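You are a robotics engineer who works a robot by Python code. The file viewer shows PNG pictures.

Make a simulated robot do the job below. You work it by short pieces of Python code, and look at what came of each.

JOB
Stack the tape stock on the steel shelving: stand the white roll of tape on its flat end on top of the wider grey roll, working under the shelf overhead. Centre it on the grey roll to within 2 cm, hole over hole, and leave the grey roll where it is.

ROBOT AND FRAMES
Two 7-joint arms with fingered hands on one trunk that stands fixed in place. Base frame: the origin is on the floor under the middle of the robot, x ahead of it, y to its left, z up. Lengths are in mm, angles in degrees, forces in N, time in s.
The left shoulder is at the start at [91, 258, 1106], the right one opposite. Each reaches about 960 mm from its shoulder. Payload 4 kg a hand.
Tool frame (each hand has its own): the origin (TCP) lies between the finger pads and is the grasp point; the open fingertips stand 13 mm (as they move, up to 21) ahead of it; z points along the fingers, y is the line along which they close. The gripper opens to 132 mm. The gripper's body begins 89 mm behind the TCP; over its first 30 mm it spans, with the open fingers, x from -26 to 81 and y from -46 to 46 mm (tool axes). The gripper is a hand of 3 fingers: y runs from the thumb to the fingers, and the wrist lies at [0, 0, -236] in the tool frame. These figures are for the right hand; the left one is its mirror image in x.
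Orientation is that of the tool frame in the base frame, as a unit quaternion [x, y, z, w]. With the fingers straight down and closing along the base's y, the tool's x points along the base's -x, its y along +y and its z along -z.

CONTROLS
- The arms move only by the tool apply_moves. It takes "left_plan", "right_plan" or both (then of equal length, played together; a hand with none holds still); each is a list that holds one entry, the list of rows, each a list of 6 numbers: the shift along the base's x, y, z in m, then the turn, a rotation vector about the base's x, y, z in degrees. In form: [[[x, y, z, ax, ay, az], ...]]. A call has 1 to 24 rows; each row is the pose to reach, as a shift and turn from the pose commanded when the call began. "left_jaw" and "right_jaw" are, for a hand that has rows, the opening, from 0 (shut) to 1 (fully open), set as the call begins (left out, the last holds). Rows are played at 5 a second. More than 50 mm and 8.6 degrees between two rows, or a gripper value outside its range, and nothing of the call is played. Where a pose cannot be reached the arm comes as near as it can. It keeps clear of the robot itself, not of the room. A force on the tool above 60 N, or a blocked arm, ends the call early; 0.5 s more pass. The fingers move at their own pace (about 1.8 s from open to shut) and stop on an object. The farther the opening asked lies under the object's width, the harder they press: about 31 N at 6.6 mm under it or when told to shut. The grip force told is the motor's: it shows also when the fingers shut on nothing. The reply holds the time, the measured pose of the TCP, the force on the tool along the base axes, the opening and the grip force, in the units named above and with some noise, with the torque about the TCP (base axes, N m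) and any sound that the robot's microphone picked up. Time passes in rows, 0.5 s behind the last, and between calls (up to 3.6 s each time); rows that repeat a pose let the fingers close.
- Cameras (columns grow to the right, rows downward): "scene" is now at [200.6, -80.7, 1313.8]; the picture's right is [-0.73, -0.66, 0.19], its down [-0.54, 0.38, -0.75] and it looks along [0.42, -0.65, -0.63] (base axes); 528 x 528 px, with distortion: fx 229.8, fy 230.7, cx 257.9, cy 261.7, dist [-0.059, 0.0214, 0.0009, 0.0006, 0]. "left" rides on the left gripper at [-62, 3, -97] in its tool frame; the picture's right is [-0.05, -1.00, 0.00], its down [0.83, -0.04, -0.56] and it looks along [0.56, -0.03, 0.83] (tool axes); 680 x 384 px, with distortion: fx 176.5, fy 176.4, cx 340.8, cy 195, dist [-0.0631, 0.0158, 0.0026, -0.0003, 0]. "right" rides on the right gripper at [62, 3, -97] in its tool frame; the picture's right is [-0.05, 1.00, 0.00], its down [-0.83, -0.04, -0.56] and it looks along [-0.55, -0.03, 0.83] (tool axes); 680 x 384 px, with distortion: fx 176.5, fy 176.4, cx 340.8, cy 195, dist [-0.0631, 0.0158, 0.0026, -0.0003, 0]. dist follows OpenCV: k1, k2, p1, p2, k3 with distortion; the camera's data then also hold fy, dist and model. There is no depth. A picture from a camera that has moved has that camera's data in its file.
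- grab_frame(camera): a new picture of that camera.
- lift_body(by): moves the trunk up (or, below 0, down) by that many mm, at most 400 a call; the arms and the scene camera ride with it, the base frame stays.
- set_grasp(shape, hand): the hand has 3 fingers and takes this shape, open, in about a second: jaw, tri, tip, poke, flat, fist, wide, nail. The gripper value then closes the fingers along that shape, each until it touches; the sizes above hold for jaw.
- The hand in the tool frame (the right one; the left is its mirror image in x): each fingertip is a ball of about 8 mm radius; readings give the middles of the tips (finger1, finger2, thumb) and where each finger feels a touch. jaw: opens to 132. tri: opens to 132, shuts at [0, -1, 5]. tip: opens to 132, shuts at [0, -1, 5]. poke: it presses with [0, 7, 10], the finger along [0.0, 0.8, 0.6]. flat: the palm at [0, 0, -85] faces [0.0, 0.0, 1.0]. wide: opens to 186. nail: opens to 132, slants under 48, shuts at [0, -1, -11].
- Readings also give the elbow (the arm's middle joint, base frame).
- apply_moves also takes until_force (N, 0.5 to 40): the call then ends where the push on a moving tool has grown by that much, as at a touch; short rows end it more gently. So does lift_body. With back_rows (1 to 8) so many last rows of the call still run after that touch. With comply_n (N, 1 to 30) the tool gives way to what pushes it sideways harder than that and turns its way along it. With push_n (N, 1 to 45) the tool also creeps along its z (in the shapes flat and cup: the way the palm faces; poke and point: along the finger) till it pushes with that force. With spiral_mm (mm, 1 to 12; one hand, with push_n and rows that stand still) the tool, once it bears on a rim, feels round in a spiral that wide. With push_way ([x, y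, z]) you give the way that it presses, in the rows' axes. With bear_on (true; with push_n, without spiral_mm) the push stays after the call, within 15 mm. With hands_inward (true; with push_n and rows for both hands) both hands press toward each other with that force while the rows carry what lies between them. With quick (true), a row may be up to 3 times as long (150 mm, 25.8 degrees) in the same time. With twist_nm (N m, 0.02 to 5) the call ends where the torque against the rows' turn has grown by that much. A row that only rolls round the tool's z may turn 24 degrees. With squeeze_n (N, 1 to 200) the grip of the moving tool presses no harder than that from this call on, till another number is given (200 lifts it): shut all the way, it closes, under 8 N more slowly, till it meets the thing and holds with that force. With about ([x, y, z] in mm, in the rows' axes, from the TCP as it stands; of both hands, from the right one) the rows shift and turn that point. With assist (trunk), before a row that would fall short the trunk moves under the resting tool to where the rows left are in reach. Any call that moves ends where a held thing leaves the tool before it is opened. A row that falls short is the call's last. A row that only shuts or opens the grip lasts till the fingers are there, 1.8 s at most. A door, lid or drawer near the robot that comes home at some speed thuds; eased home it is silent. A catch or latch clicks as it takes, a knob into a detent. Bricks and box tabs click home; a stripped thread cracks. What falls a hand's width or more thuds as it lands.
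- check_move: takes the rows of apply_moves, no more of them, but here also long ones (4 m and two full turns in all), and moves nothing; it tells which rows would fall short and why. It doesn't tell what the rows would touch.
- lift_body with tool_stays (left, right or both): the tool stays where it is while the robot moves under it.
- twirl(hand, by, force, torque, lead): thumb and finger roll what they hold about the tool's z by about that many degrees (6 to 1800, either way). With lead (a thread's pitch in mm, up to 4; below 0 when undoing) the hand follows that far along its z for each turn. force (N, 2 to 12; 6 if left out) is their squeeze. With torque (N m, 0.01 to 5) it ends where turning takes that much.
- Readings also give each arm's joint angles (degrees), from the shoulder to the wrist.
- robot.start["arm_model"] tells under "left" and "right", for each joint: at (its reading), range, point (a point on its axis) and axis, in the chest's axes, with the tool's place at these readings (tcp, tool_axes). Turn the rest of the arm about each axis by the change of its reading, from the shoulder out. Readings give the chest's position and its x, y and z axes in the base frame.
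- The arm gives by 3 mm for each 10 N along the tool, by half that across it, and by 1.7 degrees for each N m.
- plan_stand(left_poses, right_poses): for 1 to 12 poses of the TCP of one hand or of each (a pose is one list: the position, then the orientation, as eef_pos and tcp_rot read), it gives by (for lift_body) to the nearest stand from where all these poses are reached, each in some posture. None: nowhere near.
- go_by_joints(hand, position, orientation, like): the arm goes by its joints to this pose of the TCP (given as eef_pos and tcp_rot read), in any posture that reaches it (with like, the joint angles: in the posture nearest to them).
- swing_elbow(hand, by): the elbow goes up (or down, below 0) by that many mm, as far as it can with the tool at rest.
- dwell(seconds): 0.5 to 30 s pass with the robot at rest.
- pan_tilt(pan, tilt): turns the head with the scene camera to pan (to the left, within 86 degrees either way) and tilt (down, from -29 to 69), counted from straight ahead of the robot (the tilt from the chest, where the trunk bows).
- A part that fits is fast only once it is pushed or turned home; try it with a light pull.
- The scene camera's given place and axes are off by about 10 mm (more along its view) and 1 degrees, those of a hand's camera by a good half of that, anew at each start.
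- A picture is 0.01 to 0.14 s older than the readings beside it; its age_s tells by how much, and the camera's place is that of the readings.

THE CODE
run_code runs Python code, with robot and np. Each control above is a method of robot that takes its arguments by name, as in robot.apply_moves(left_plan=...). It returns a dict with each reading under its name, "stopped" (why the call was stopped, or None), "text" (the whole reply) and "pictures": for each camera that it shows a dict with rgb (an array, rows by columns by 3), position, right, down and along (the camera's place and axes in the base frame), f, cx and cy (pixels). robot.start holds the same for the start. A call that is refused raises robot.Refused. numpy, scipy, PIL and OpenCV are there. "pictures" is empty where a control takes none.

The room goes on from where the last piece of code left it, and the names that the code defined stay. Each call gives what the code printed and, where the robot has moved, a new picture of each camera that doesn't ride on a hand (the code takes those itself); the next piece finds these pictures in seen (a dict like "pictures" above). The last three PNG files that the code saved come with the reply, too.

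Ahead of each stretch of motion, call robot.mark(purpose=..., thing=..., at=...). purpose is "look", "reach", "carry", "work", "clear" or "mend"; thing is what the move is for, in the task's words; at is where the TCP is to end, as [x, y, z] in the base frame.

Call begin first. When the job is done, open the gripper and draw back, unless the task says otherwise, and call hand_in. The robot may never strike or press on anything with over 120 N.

Request:
begin()

```text
The code runs in /workdir/runs/start0.
time: 0.0
left_eef_pos: [480.9, -94.9, 1173.8]
left_tcp_rot: [0.001, 1.0, 0.0, -0.001]
left_contact_force: [0.1, -0.6, -0.8]
left_moment: [0.03, 0.01, 0.0]
left_grip_width: 131.9
left_grip_force: 0.0
left_shape: jaw
left_fingertips: [[-13.1, 74.0, 5.0], [12.2, 74.0, 4.8], [-0.2, -75.7, 4.5]]
left_joint angles: [127.1, 1.1, -71.9, 65.3, -75.4, 115.2, -18.8]
left_elbow: [399.3, 232.5, 1246.5]
right_eef_pos: [225.7, -659.8, 1009.7]
right_tcp_rot: [0.0, 1.0, 0.0, -0.001]
right_contact_force: [0.4, 0.6, -0.3]
right_moment: [0.0, -0.02, 0.01]
right_grip_width: 131.9
right_grip_force: 0.1
right_shape: jaw
right_fingertips: [[12.0, 74.0, 4.8], [-11.7, 74.1, 4.9], [0.2, -74.8, 3.9]]
right_joint angles: [140.2, 2.9, 78.6, 122.9, 55.0, 78.0, -35.7]
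right_elbow: [362.1, -304.0, 1310.2]
trunk travel left (down, up): [-150.0, 312.0]
chest position: [57.8, -2.4, 1115.1]
chest axes: [[0.9683, 0.0005, -0.2498], [0.0, 1.0, 0.0018], [0.2498, -0.0018, 0.9683]]
head pan, tilt: [-48.7, 30.4]
at 0 s; pictures: scene
```

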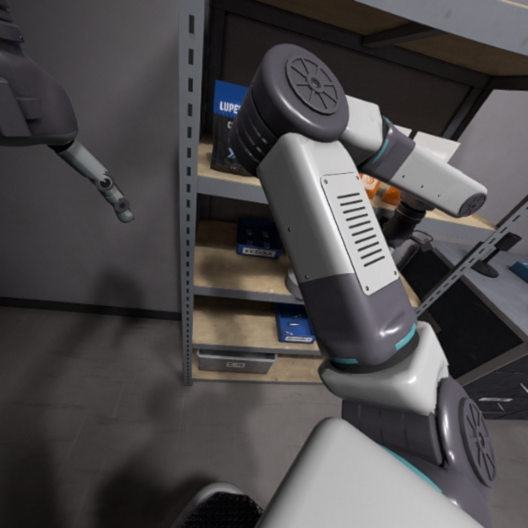

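```python
from PIL import Image
import json
def save(p,name,scale=2):
    im=Image.fromarray(p['rgb']); im=im.resize((im.width*scale,im.height*scale),Image.LANCZOS); im.save(name)
for c in ['scene','left','right']:
    r=robot.grab_frame(camera=c)
    p=r['pictures'][c]
    save(p,c+'.png')
    print(c,{k:v for k,v in p.items() if k!='rgb'})
print(robot.start.keys())
print(robot.start['arm_model'])
print(r['text'])
```

```text
scene {'position': array([ 200.6,  -80.7, 1313.8]), 'right': array([-0.7273, -0.6605,  0.1864]), 'down': array([-0.5392,  0.382 , -0.7505]), 'along': array([ 0.4245, -0.6464, -0.634 ]), 'f': 229.8, 'cx': 257.9, 'cy': 261.7, 'fy': 230.7, 'dist': array([-0.059 ,  0.0214,  0.0009,  0.0006,  0.    ]), 'model': 'radial', 'age_s': 0.046}
left {'position': array([ 543. ,  -90.3, 1270.9]), 'right': array([ 5.250e-02, -9.986e-01,  5.000e-04]), 'down': array([-0.8299, -0.0434,  0.5561]), 'along': array([-0.5553, -0.0296, -0.8311]), 'f': 176.5, 'cx': 340.8, 'cy': 195.0, 'fy': 176.4, 'dist': array([-0.0631,  0.0158,  0.0026, -0.0003,  0.    ]), 'model': 'radial', 'age_s': 0.035}
right {'position': array([ 163.7, -657.1, 1109.2]), 'right': array([ 5.250e-02,  9.987e-01, -1.000e-04]), 'down': array([ 0.8313, -0.0436,  0.5542]), 'along': array([ 0.5535, -0.0292, -0.8324]), 'f': 176.5, 'cx': 340.8, 'cy': 195.0, 'fy': 176.4, 'dist': array([-0.0631,  0.0158,  0.0026, -0.0003,  0.    ]), 'model': 'radial', 'age_s': 0.033}
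dict_keys(['stopped', 'text', 'time', 'left_eef_pos', 'left_tcp_rot', 'left_contact_force', 'left_moment', 'left_grip_width', 'left_grip_force', 'left_shape', 'left_fingertips', 'left_joint angles', 'left_elbow', 'right_eef_pos', 'right_tcp_rot', 'right_contact_force', 'right_moment', 'right_grip_width', 'right_grip_force', 'right_shape', 'right_fingertips', 'right_joint angles', 'right_elbow', 'trunk travel left (down, up)', 'chest position', 'chest axes', 'head pan, tilt', 'pictures', 'arm_model'])
{'left': {'at': [127.06, 1.06, -71.94, 65.35, -75.4, 115.22, -18.75], 'range': [[-66.0, 170.0], [-23.0, 147.0], [-147.0, 147.0], [2.0, 144.0], [-164.0, 164.0], [-115.0, 115.0], [-172.0, 172.0]], 'point': [[34.9, 186.7, -0.3], [34.9, 260.2, -0.5], [115.9, 262.2, 61.3], [299.4, 236.8, 213.6], [345.1, 147.9, 285.7], [329.3, -89.7, 393.7], [343.2, -89.9, 340.5]], 'axis': [[-0.0005, -1.0, 0.0018], [-0.6063, 0.0017, 0.7952], [-0.7951, -0.0191, -0.6062], [0.5809, -0.3115, -0.752], [-0.1731, 0.8555, -0.4881], [0.9161, 0.3218, 0.2391], [-0.2534, 0.0026, 0.9674]], 'slides': [False, False, False, False, False, False, False], 'tcp': [389.2, -90.3, 165.1], 'tool_axes': [[-0.9674, -0.0004, -0.2534], [0.0003, 1.0, -0.0026], [0.2534, -0.0026, -0.9674]]}, 'right': {'at': [140.16, 2.91, 78.56, 122.86, 55.04, 78.01, -35.71], 'range': [[-66.0, 170.0], [-23.0, 147.0], [-147.0, 147.0], [2.0, 144.0], [-164.0, 164.0], [-115.0, 115.0], [-172.0, 172.0]], 'point': [[34.7, -182.6, 0.3], [34.7, -256.1, 0.5], [99.5, -261.2, 78.9], [244.9, -303.9, 264.7], [199.0, -416.7, 245.9], [123.3, -656.0, 172.7], [137.3, -656.2, 119.5]], 'axis': [[-0.0005, -1.0, 0.0018], [0.7707, -0.0015, -0.6372], [0.6363, -0.0496, 0.7698], [0.7489, -0.1995, -0.6319], [-0.5006, -0.7951, -0.3423], [0.785, -0.5837, 0.2078], [0.2531,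 -0.0042, -0.9674]], 'slides': [False, False, False, False, False, False, False], 'tcp': [183.2, -657.0, -55.9], 'tool_axes': [[-0.9674, -0.0001, -0.2531], [0.001, 1.0, -0.004], [0.2531, -0.0042, -0.9674]]}}
taken
at 0 s; pictures: scene.png, left.png, right.png
```

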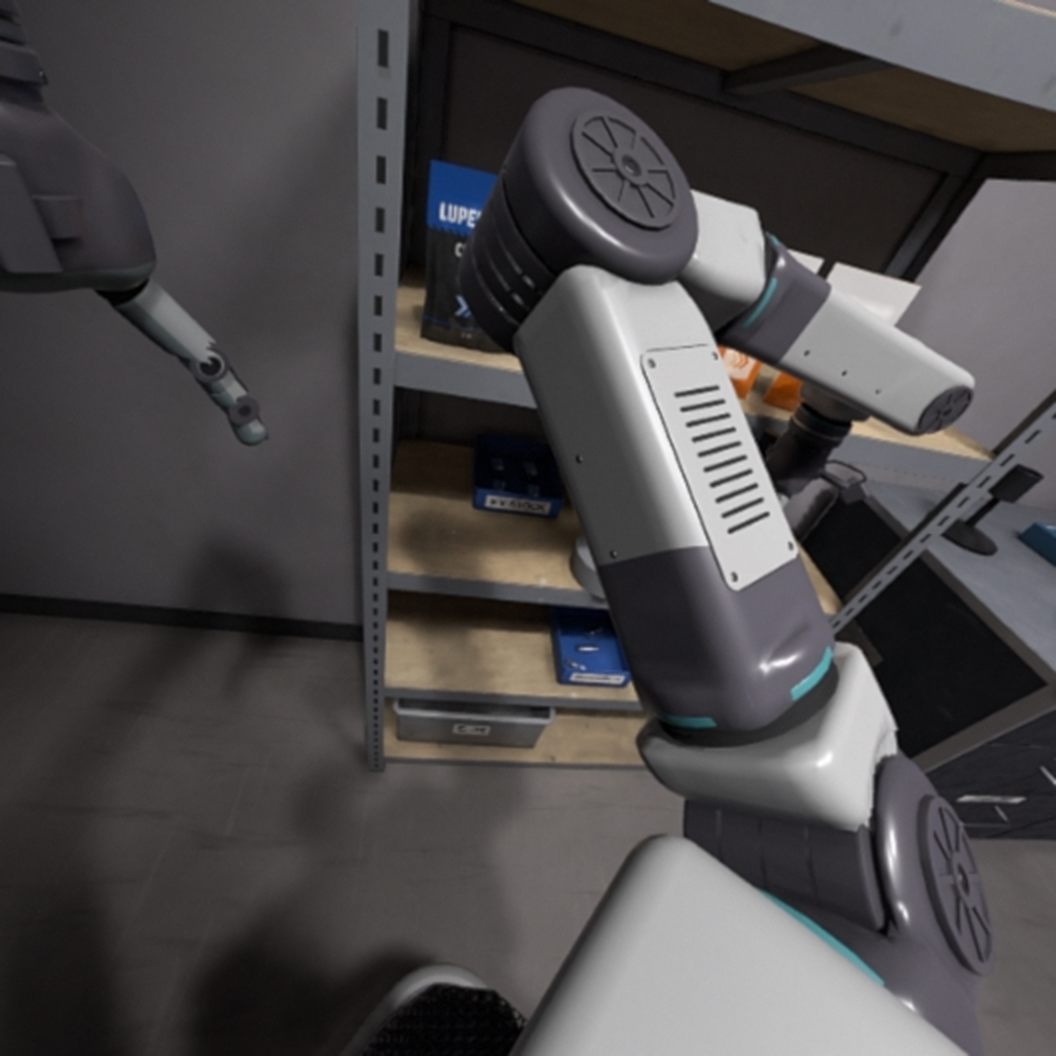

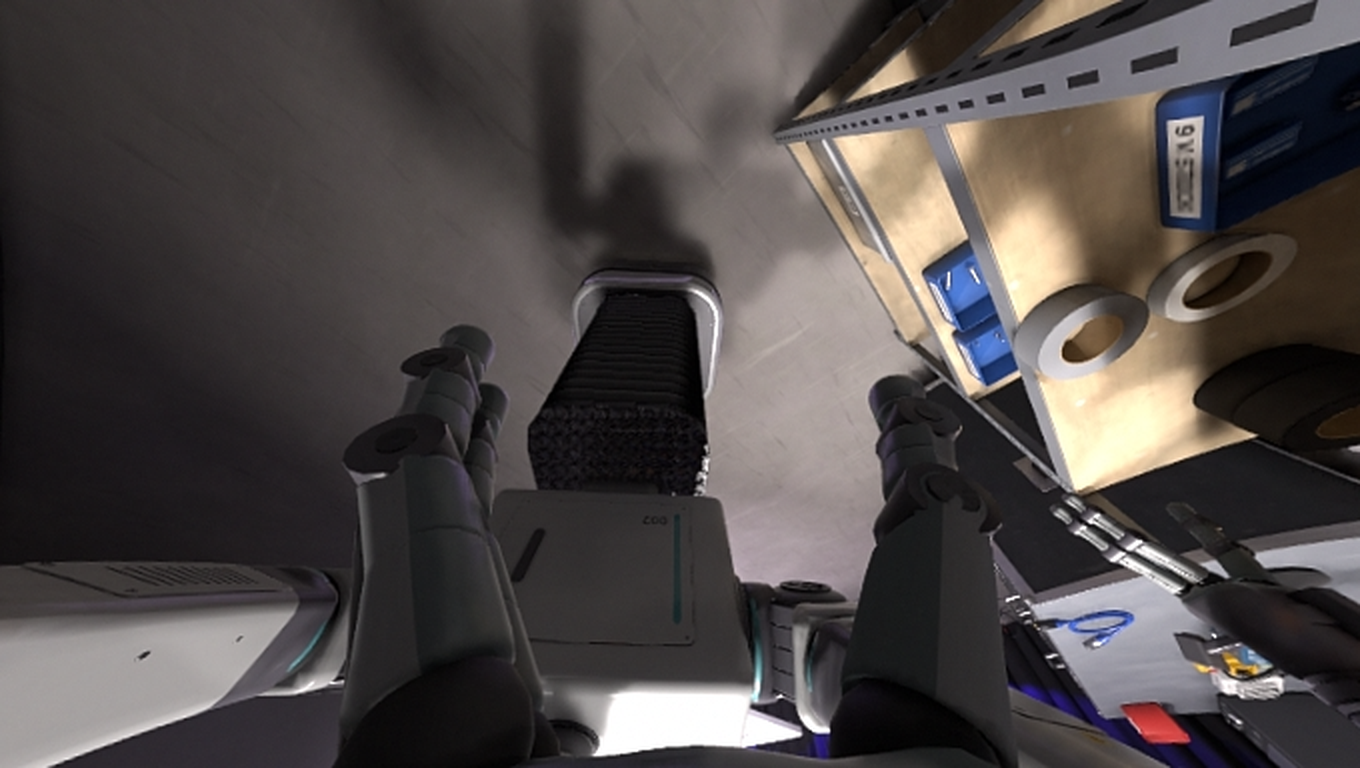

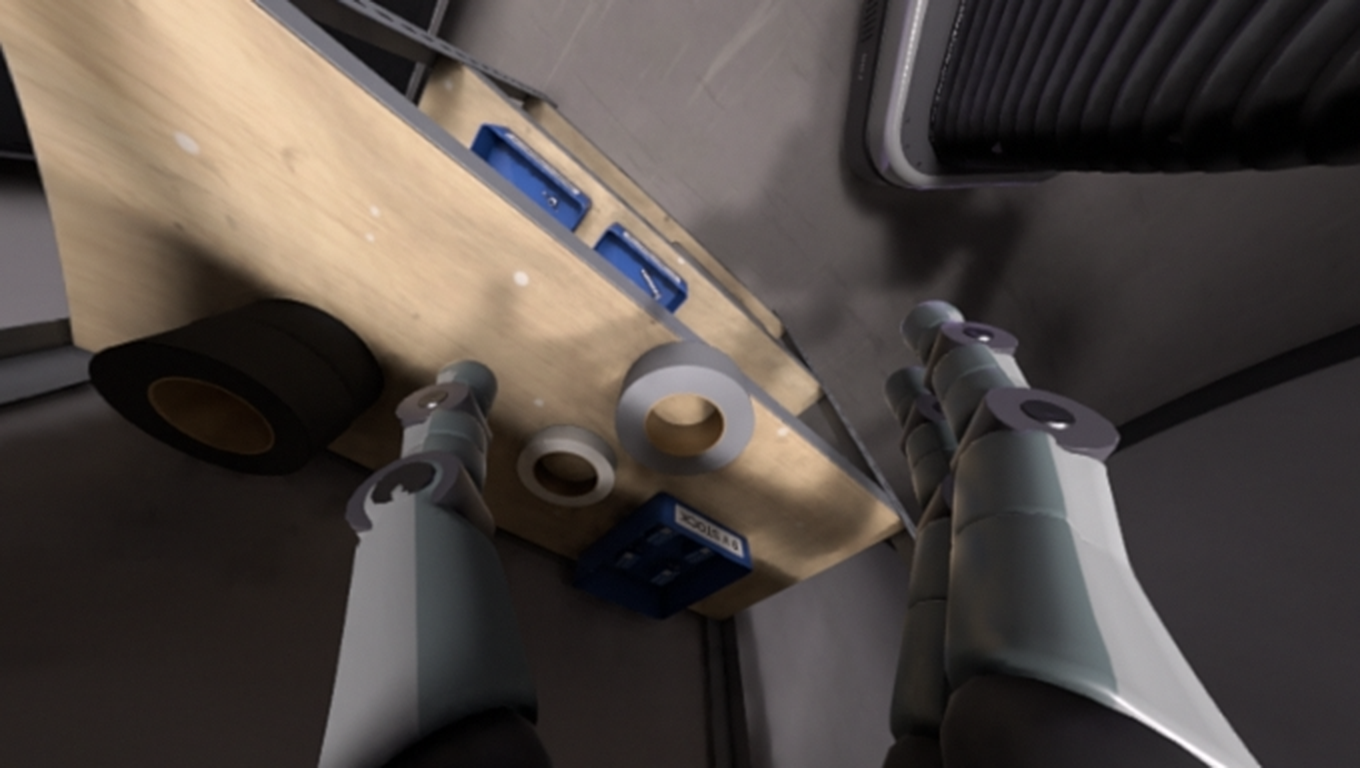

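```python
import cv2
from scipy.spatial.transform import Rotation as R
P0={}
for c in ['scene','left','right']:
    P0[c]=robot.grab_frame(camera=c)['pictures'][c]
def crop(p,box,name,scale=6,gain=1.0,grid=True):
    x0,y0,x1,y1=box
    a=p['rgb'][y0:y1,x0:x1].astype(float)
    a=np.clip(255*(a/255)**(1/gain),0,255).astype(np.uint8)
    a=cv2.resize(a,None,fx=scale,fy=scale,interpolation=cv2.INTER_CUBIC)
    if grid:
        for x in range((x0+9)//10*10,x1,10):
            X=int((x-x0+0.5)*scale); cv2.line(a,(X,0),(X,8),(255,255,0),1)
            if x%20==0: cv2.putText(a,str(x),(X-12,22),cv2.FONT_HERSHEY_SIMPLEX,0.4,(255,255,0),1)
        for y in range((y0+9)//10*10,y1,10):
            Y=int((y-y0+0.5)*scale); cv2.line(a,(0,Y),(8,Y),(255,255,0),1)
            if y%20==0: cv2.putText(a,str(y),(10,Y+4),cv2.FONT_HERSHEY_SIMPLEX,0.4,(255,255,0),1)
    Image.fromarray(a).save(name)
crop(P0['left'],(480,60,680,260),'a.png',6,1.4)
crop(P0['right'],(230,140,430,320),'b.png',6,1.4)
crop(P0['scene'],(170,160,430,400),'c.png',5,1.4)
```

```text
at 0 s; pictures: a.png, b.png, c.png
```

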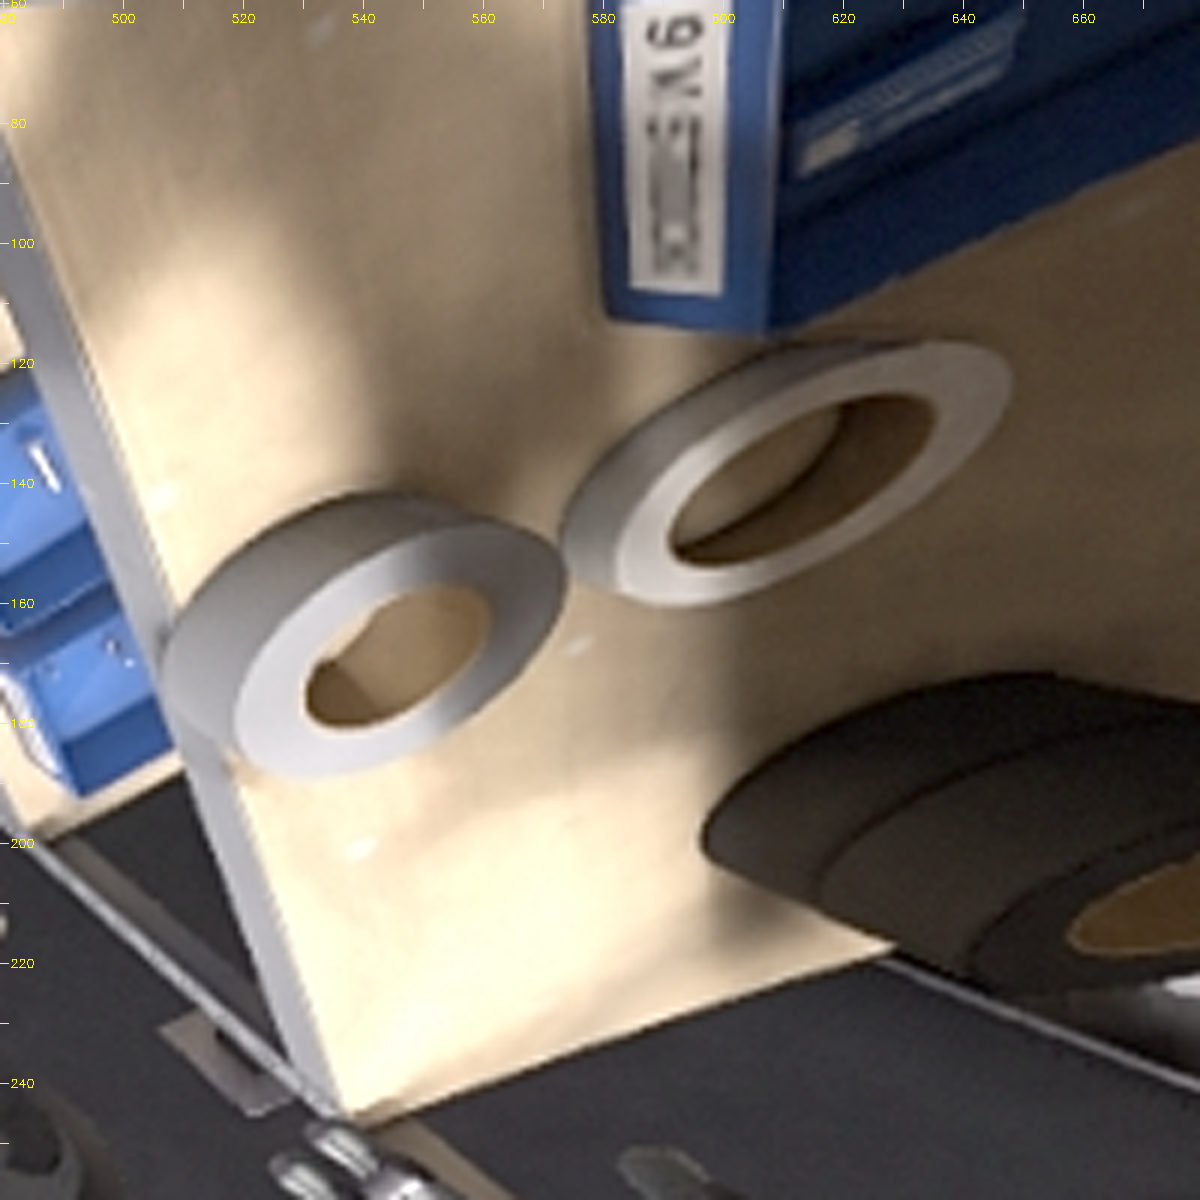

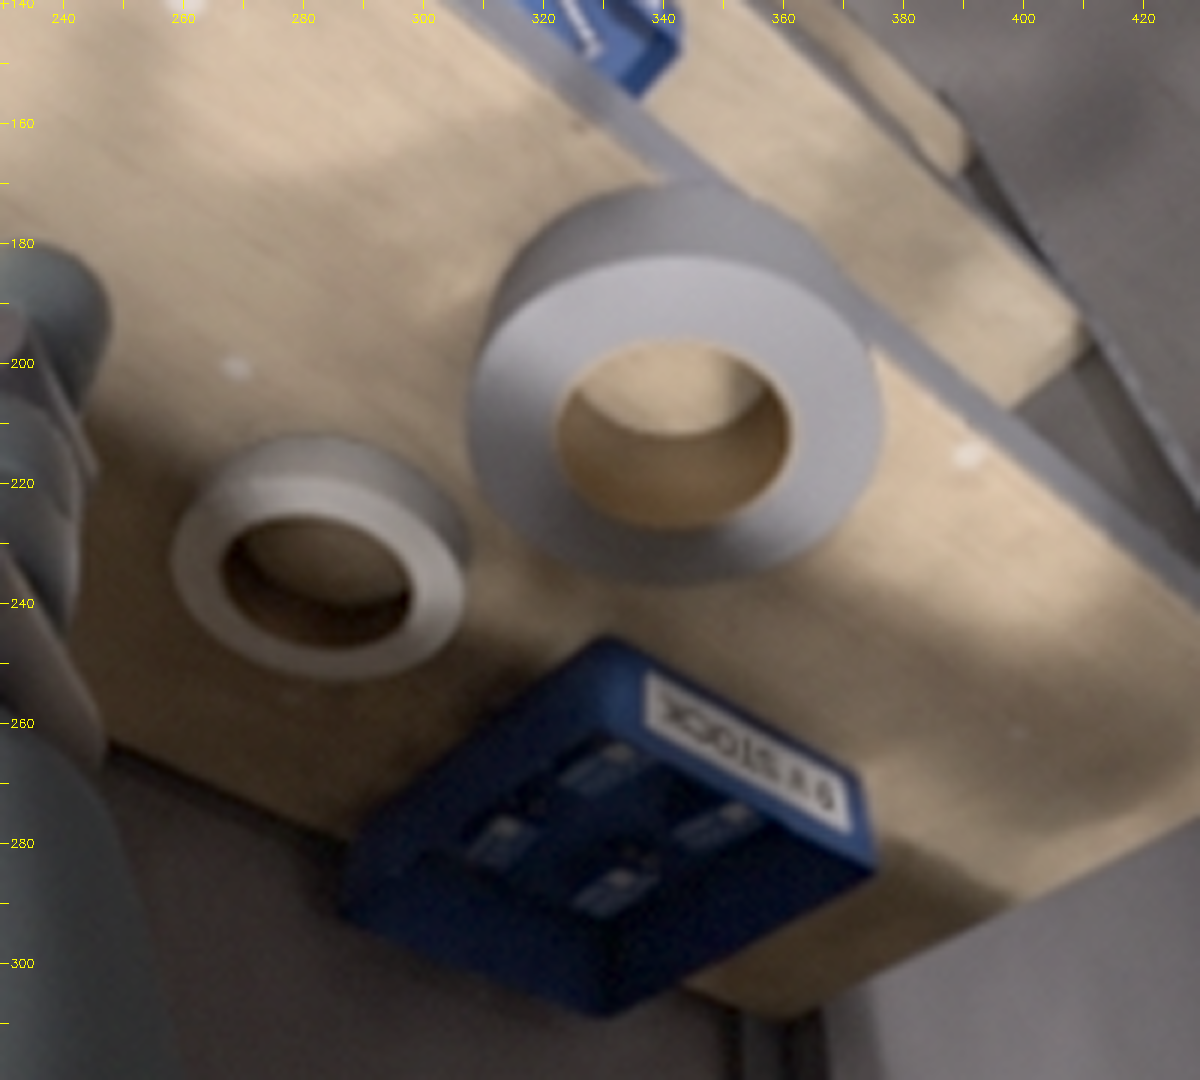

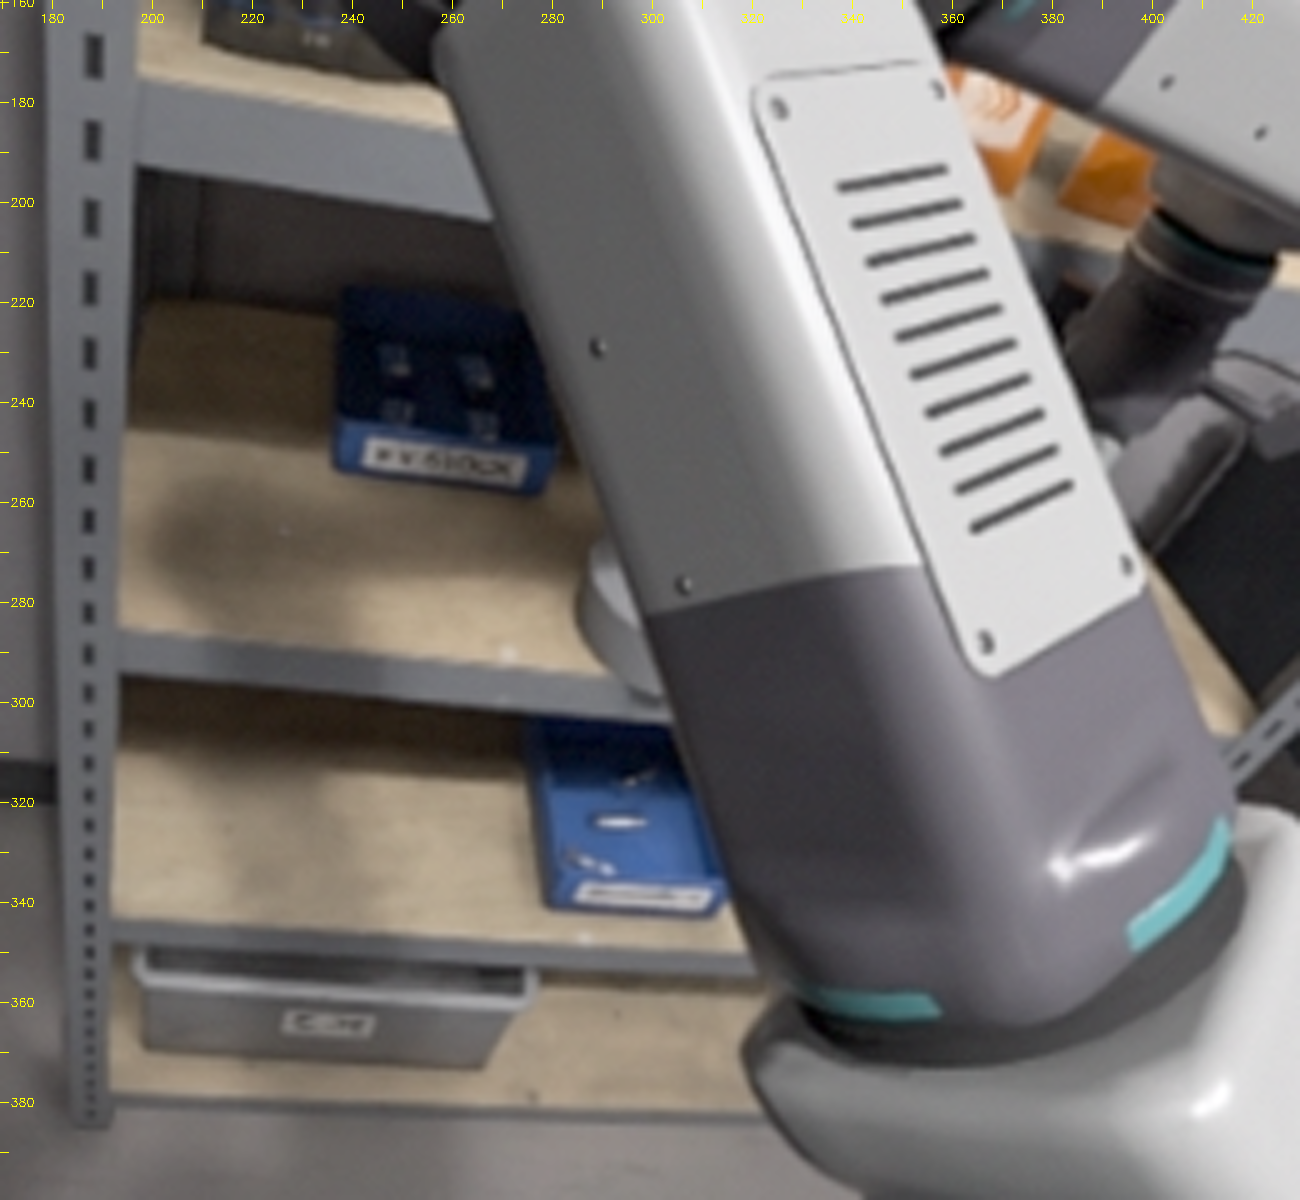

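```python
def Kd(p): return np.array([[p['f'],0,p['cx']],[0,p.get('fy',p['f']),p['cy']],[0,0,1.]]), np.array(p['dist'],float)
def Rm(p): return np.stack([p['right'],p['down'],p['along']],1).astype(float)
def ray(p,uv):
    K,d=Kd(p)
    x=cv2.undistortPointsIter(np.array(uv,float).reshape(-1,1,2),K,d,None,None,(cv2.TERM_CRITERIA_COUNT|cv2.TERM_CRITERIA_EPS,100,1e-10)).reshape(-1,2)
    v=np.c_[x,np.ones(len(x))]@Rm(p).T
    v/=np.linalg.norm(v,axis=1)[:,None]
    return v if len(v)>1 else v[0]
def proj(p,X):
    K,d=Kd(p); X=np.atleast_2d(np.array(X,float))
    c=(X-p['position'])@Rm(p)
    uv,_=cv2.projectPoints(c,np.zeros(3),np.zeros(3),K,d)
    uv=uv.reshape(-1,2); uv[c[:,2]<=0]=np.nan
    return uv
def tri(obs):
    A=np.zeros((3,3));b=np.zeros(3)
    for p,uv in obs:
        v=ray(p,uv);M=np.eye(3)-np.outer(v,v);A+=M;b+=M@p['position']
    X=np.linalg.solve(A,b)
    return X.round(1),[ (proj(p,X)[0]-uv).round(1).tolist() for p,uv in obs]
def onz(p,uv,z):
    v=ray(p,uv); t=(z-p['position'][2])/v[...,2]
    return (p['position']+v*np.array(t)[...,None]).round(1)
L,Rr,S=P0['left'],P0['right'],P0['scene']
def fa(x,y): return (480+x/6-0.5,60+y/6-0.5)
def fb(x,y): return (230+x/6-0.5,140+y/6-0.5)
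def fc(x,y): return (170+x/5-0.5,160+y/5-0.5)
print('grey top',tri([(L,fa(398,655)),(Rr,fb(674,433))]))
print('white top',tri([(L,fa(803,478)),(Rr,fb(317,581))]))
print('spot1',tri([(L,fa(160,497)),(Rr,fb(968,456)),(S,fc(508,654))]))
print('spot2',tri([(L,fa(578,645)),(Rr,fb(237,368))]))
print('spot3',tri([(L,fa(362,848)),(Rr,(260,139))]))
print('spot4',tri([(L,fa(322,30)),(Rr,fb(1018,732)),(S,fc(285,530))]))
print('bin front bottom right',tri([(L,fa(606,315)),(Rr,fb(608,637)),(S,fc(541,493))]))
print('bin front top right',tri([(L,fa(772,328)),(Rr,fb(612,705)),(S,fc(557,442))]))
```

```text
grey top (array([ 378.8, -667.6,  846.6]), [[-1.1, 0.2], [-0.6, 0.9]])
white top (array([ 461.9, -809.4,  824.6]), [[-0.8, 0.1], [-0.2, 0.4]])
spot1 (array([ 432.4, -553.5,  795.8]), [[-2.8, -1.1], [0.7, -1.0], [1.6, -2.4]])
spot2 (array([ 373.9, -822.7,  801.6]), [[0.7, -0.1], [0.3, -0.4]])
spot3 (array([ 242.4, -804.1,  798.8]), [[0.3, -0.1], [0.2, -0.4]])
spot4 (array([ 603.8, -512.9,  798.3]), [[-4.3, 0.8], [0.1, -1.0], [0.7, -2.5]])
bin front bottom right (array([ 521. , -698.9,  798.9]), [[-2.9, -1.0], [1.1, -1.8], [1.3, -2.4]])
bin front top right (array([ 519.3, -698.2,  843.8]), [[-6.9, -0.3], [-0.0, 1.0], [1.4, -1.4]])
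at 0 s; pictures: none, as the robot has not moved
```

```python
def circ(pts):
    pts=np.array(pts)[:,:2]
    A=np.c_[2*pts,np.ones(len(pts))]; s=np.linalg.lstsq(A,(pts**2).sum(1),rcond=None)[0]
    r=np.sqrt(s[2]+s[0]**2+s[1]**2)
    return s[:2].round(1),round(r,1),(np.linalg.norm(pts-s[:2],axis=1)-r).round(1)
g_o=[(466,410),(500,322),(580,272),(675,254),(780,274),(855,328),(885,410),(840,515),(680,586),(540,540)]
g_i=[(553,432),(590,365),(675,339),(760,368),(795,432),(760,502),(675,529),(590,502)]
w_o=[(172,560),(210,498),(290,477),(390,497),(450,550),(466,595),(430,655),(340,680),(240,655),(190,610)]
w_i=[(220,568),(245,527),(305,514),(375,535),(413,592),(390,635),(330,649),(255,622)]
for n,pts,z in [('go',g_o,847),('gi',g_i,847),('wo',w_o,825),('wi',w_i,825)]:
    print(n,circ(onz(Rr,[fb(*q) for q in pts],z)))
lg_o=[(233,725),(275,640),(370,560),(480,522),(550,540),(568,580),(520,660),(420,745),(310,778),(250,760)]
lw_o=[(613,570),(660,475),(780,390),(920,341),(990,345),(1015,380),(960,465),(850,545),(700,605),(635,598)]
lw_i=[(668,545),(720,470),(800,415),(890,393),(938,415),(880,490),(790,545),(700,568)]
for n,pts,z in [('go',lg_o,847),('wo',lw_o,825),('wi',lw_i,825)]:
    print('L',n,circ(onz(L,[fa(*q) for q in pts],z)))
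# shelf front edge
print('front edge R',onz(Rr,[(128,0),fb(445,0),fb(670,180),fb(880,345),fb(1200,595),(451,258)],800))
print('front edge L',onz(L,[fa(10,160),fa(130,510),fa(240,770),fa(345,1120)],800))
print('front edge S',onz(S,[fc(120,630),fc(560,675)],800))
print('back edge R',onz(Rr,[(38,172),(165,225),(250,264),(360,310)],800))
print('side edge R',onz(Rr,[(0,20),(38,172),(360,310),(451,262)],800))
crop(S,(160,0,528,260),'a.png',4,1.4)
crop(L,(380,0,680,130),'b.png',5,1.4)
crop(S,(340,100,528,330),'c.png',5,1.4)
```

```text
go (array([ 377.4, -666. ]), np.float64(66.6), array([-0.2,  1.1, -0.3, -0.4,  0.1,  0.6, -0.1, -1.2,  1.9, -1.4]))
gi (array([ 379.2, -666.5]), np.float64(38.8), array([-0.1,  0.2,  0.2, -0.3, -0.2,  0.3,  0.1, -0.3]))
wo (array([ 463.1, -808. ]), np.float64(56.6), array([-0.2, -1. , -0.6,  1.4,  0.3,  0.2, -1.5, -0.2,  1.4,  0.1]))
wi (array([ 462.2, -808.4]), np.float64(37.3), array([ 0.2,  0.1, -0.1,  0.3, -0.5,  0.1,  0.5, -0.5]))
L go (array([ 377.1, -667.7]), np.float64(64.8), array([ 2.1, -2.1, -1.7,  0.5,  1.3,  2.2, -2.9, -0.5, -0.1,  1. ]))
L wo (array([ 459.1, -807.9]), np.float64(56.0), array([ 0.1,  0.6, -0.5,  0.1, -0.1,  0.1,  0.1, -0.2,  0.4, -0.6]))
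L wi (array([ 459.2, -808.7]), np.float64(36.8), array([ 1.2, -1.7,  0.5, -0.4,  1.2, -0.6, -1. ,  0.6]))
front edge R [[  61.6 -917.2  800. ]
 [ 248.8 -726.9  800. ]
 [ 310.4 -664.1  800. ]
 [ 378.3 -593.1  800. ]
 [ 515.7 -447.   800. ]
 [ 601.6 -364.1  800. ]]
front edge L [[ 556.2 -422.   800. ]
 [ 423.9 -547.9  800. ]
 [ 289.4 -692.5  800. ]
 [  12.4 -959.9  800. ]]
front edge S [[ 586.2 -363.5  800. ]
 [ 394.9 -550.6  800. ]]
back edge R [[  278.8 -1269.1   800. ]
 [  435.  -1112.8   800. ]
 [  597.4  -946.3   800. ]
 [  905.6  -621.7   800. ]]
side edge R [[   83.6 -1075.8   800. ]
 [  278.8 -1269.1   800. ]
 [  905.6  -621.7   800. ]
 [  620.7  -358.1   800. ]]
at 0 s; pictures: a.png, b.png, c.png
```

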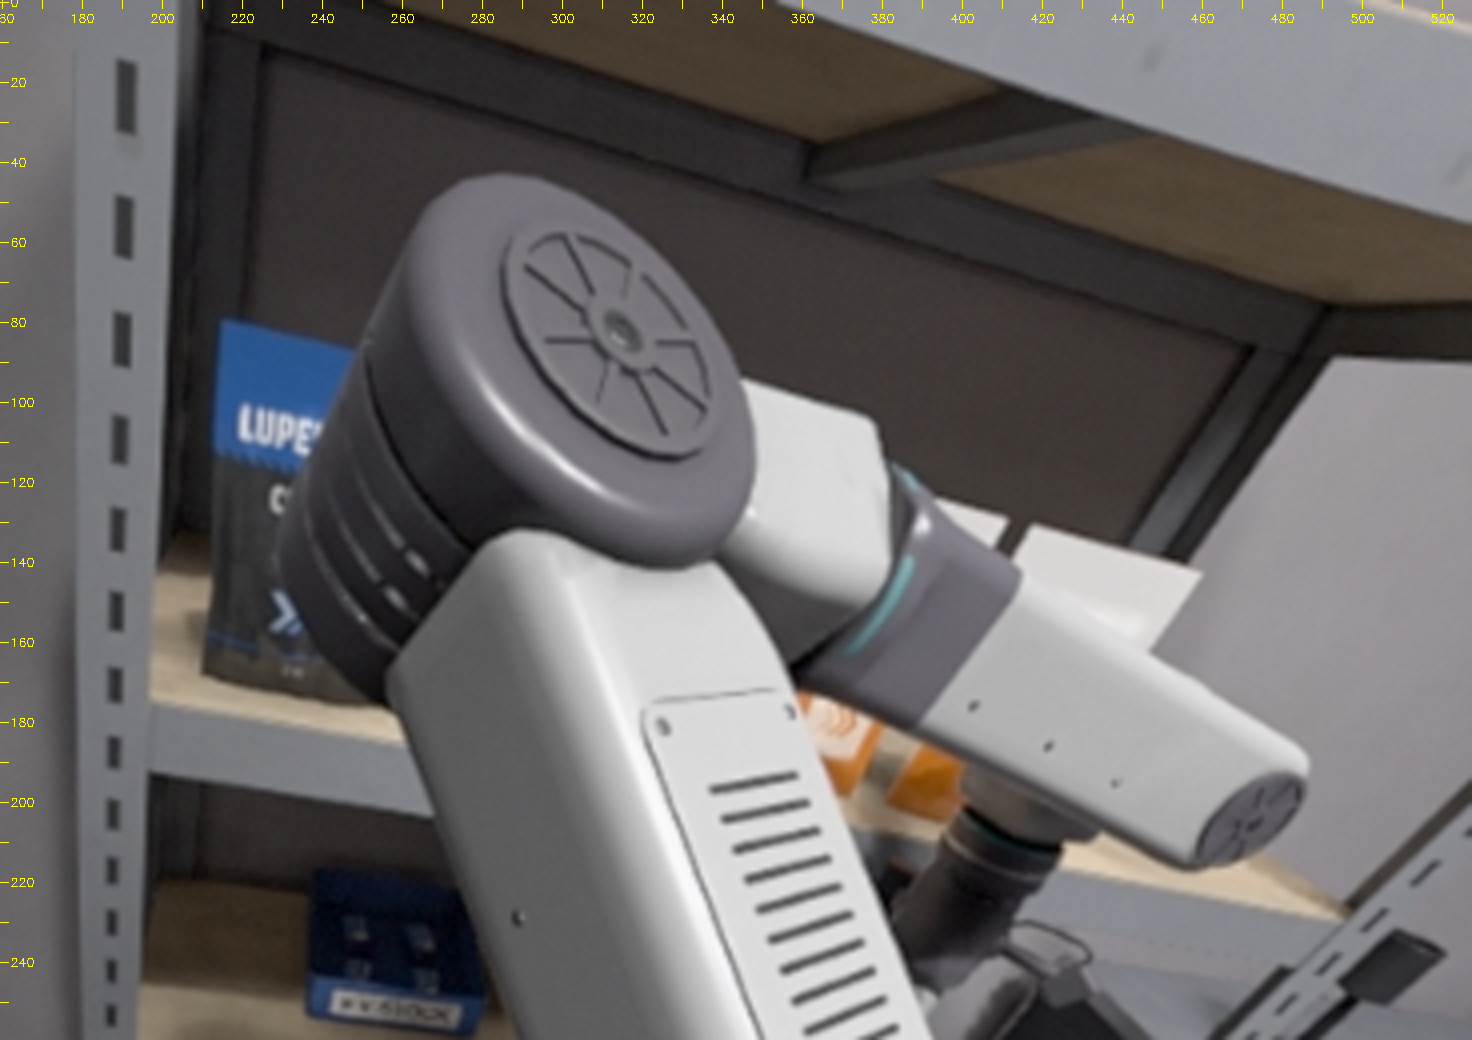

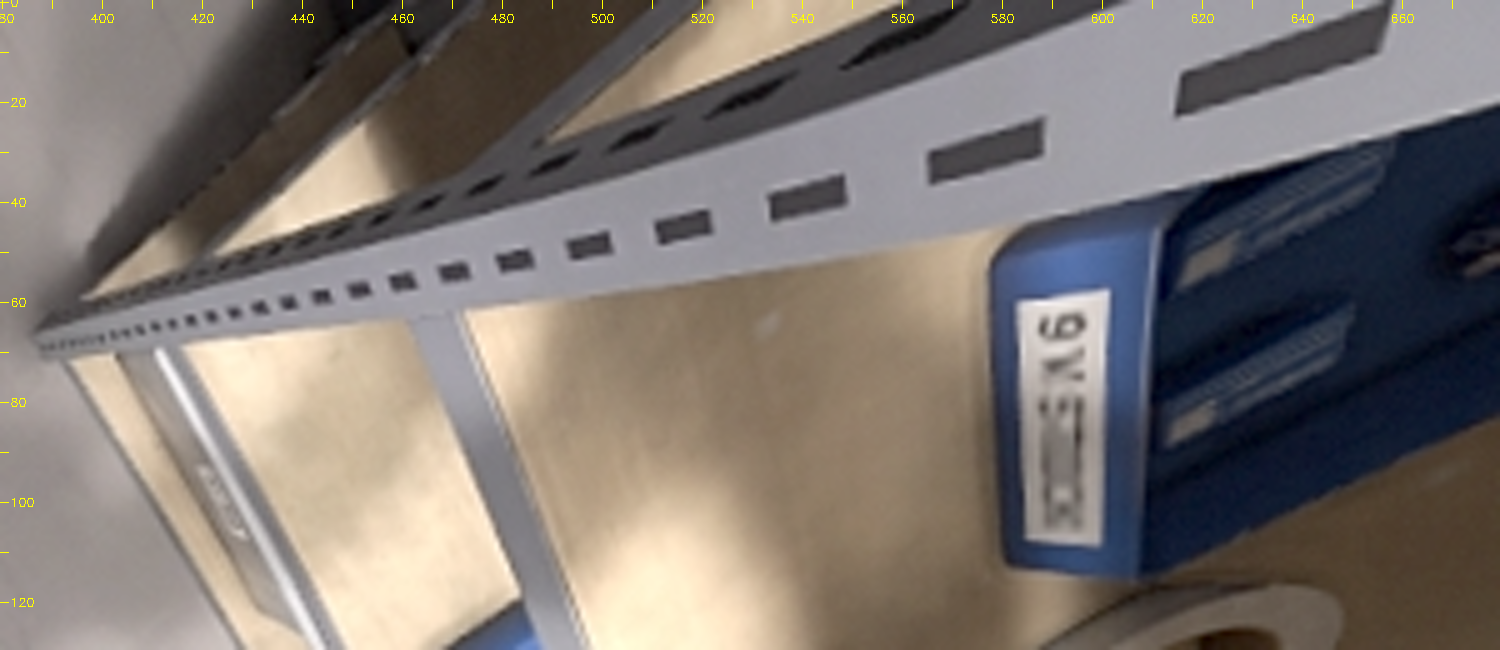

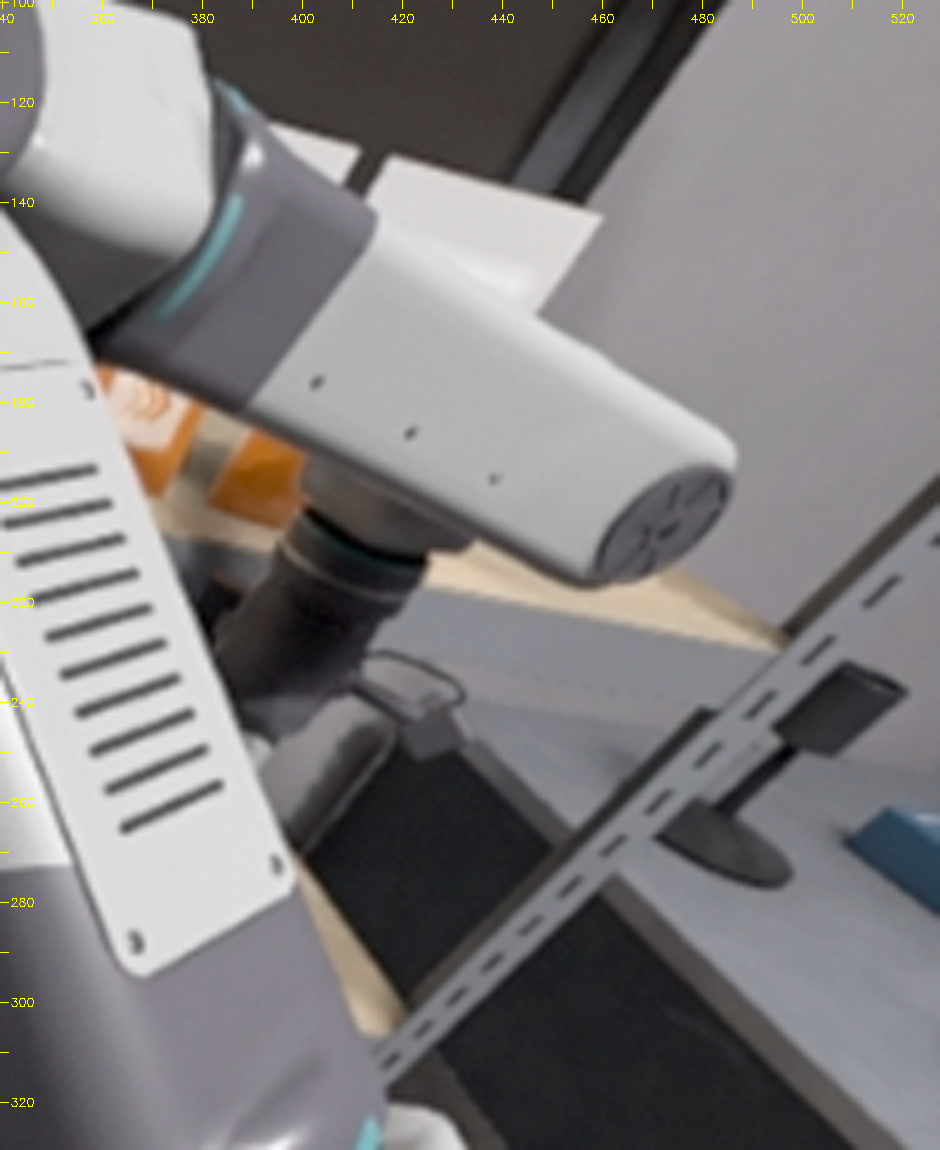

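```python
ang=np.radians(45.6)
U=np.array([np.cos(ang),np.sin(ang),0]); N=np.array([np.sin(ang),-np.cos(ang),0]); Z=np.array([0,0,1.])
O=np.array([310.4,-664.1,0])
def sf(X): X=np.array(X,float)-O; return np.stack([X@U,X@N,X@Z],-1).round(1)
def bf(u,n,z): return O+u*U+n*N+z*Z
def onn(p,uv,n):
    v=ray(p,uv); t=(n-(p['position']-O)@N)/(v@N)
    return sf(p['position']+v*np.array(t)[...,None])
def fa2(x,y): return (160+x/4-0.5,y/4-0.5)
def fc2(x,y): return (340+x/5-0.5,100+y/5-0.5)
print('work shelf top edge',onn(S,[fc(120,630),fc(560,675)],-3))
print('work shelf bottom edge',onn(S,[fc(120,675),fc(560,715)],-3))
print('upper top edge',onn(S,[fa2(152,701),fa2(400,742),fc2(425,586),fc2(780,648)],-3))
print('upper bottom edge',onn(S,[fa2(150,772),fa2(430,817),fc2(470,668),fc2(700,700)],-3))
print('top shelf bottom edge',onn(S,[fa2(780,0),fa2(1470,222)],-3))
print('left post',onn(S,[fa2(152,701),fa2(78,701),fc(120,630),fc(60,630)],-5))
print('right post',onn(S,[fc2(790,640),fc2(400,1030),fc2(410,1075)],-5))
print('grey',sf([378,-667,847]),'white',sf([461,-808,825]))
print('bin',sf(onz(Rr,[fb(608,637),fb(858,772)],800)),sf(onz(Rr,[fb(612,705),fb(878,868),fb(600,1018),fb(342,912)],848)))
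print('black tri',sf(tri([(L,(678,208)),(Rr,(106,208))])[0]))
print('tcp R',sf(robot.start['right_eef_pos']),'elbow',sf(robot.start['right_elbow']),'tcp L',sf(robot.start['left_eef_pos']),'elbow',sf(robot.start['left_elbow']))
print('shoulderR',sf([91,-258,1106]),'shoulderL',sf([91,258,1106]))
crop(Rr,(0,100,230,260),'a.png',6,1.8)
```

```text
work shelf top edge [[409.2  -3.  788.8]
 [133.4  -3.  782.4]]
work shelf bottom edge [[409.   -3.  748. ]
 [123.2  -3.  743.4]]
upper top edge [[ 404.6   -3.  1125.6]
 [ 272.1   -3.  1124.4]
 [-161.    -3.  1116.5]
 [-396.5   -3.  1116.5]]
upper bottom edge [[ 404.6   -3.  1085.9]
 [ 246.5   -3.  1083.4]
 [-221.7   -3.  1075.4]
 [-379.    -3.  1078.4]]
top shelf bottom edge [[ 188.9   -3.  1422.5]
 [-127.4   -3.  1418.8]]
left post [[ 404.3   -5.  1126.4]
 [ 442.1   -5.  1120.5]
 [ 408.9   -5.   791. ]
 [ 444.1   -5.   786.4]]
right post [[-394.6   -5.  1122.7]
 [-391.6   -5.   784.6]
 [-438.3   -5.   734.9]]
grey [ 45.2  50.3 847. ] white [  2.6 208.3 825. ]
bin [[124.1 181.3 800. ]
 [279.8 177.2 800. ]] [[116.1 165.8 848. ]
 [283.3 177.3 848. ]
 [283.4 378.  848. ]
 [120.7 374.8 848. ]]
black tri [-267.3  250.9  898.1]
tcp R [ -56.2  -63.5 1009.7] elbow [ 293.5 -215.  1310.2] tcp L [ 526.  -276.4 1173.8] elbow [ 702.8 -563.8 1246.5]
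shoulderR [ 136.6 -440.9 1106. ] shoulderL [ 505.3 -801.9 1106. ]
at 0 s; pictures: a.png
```

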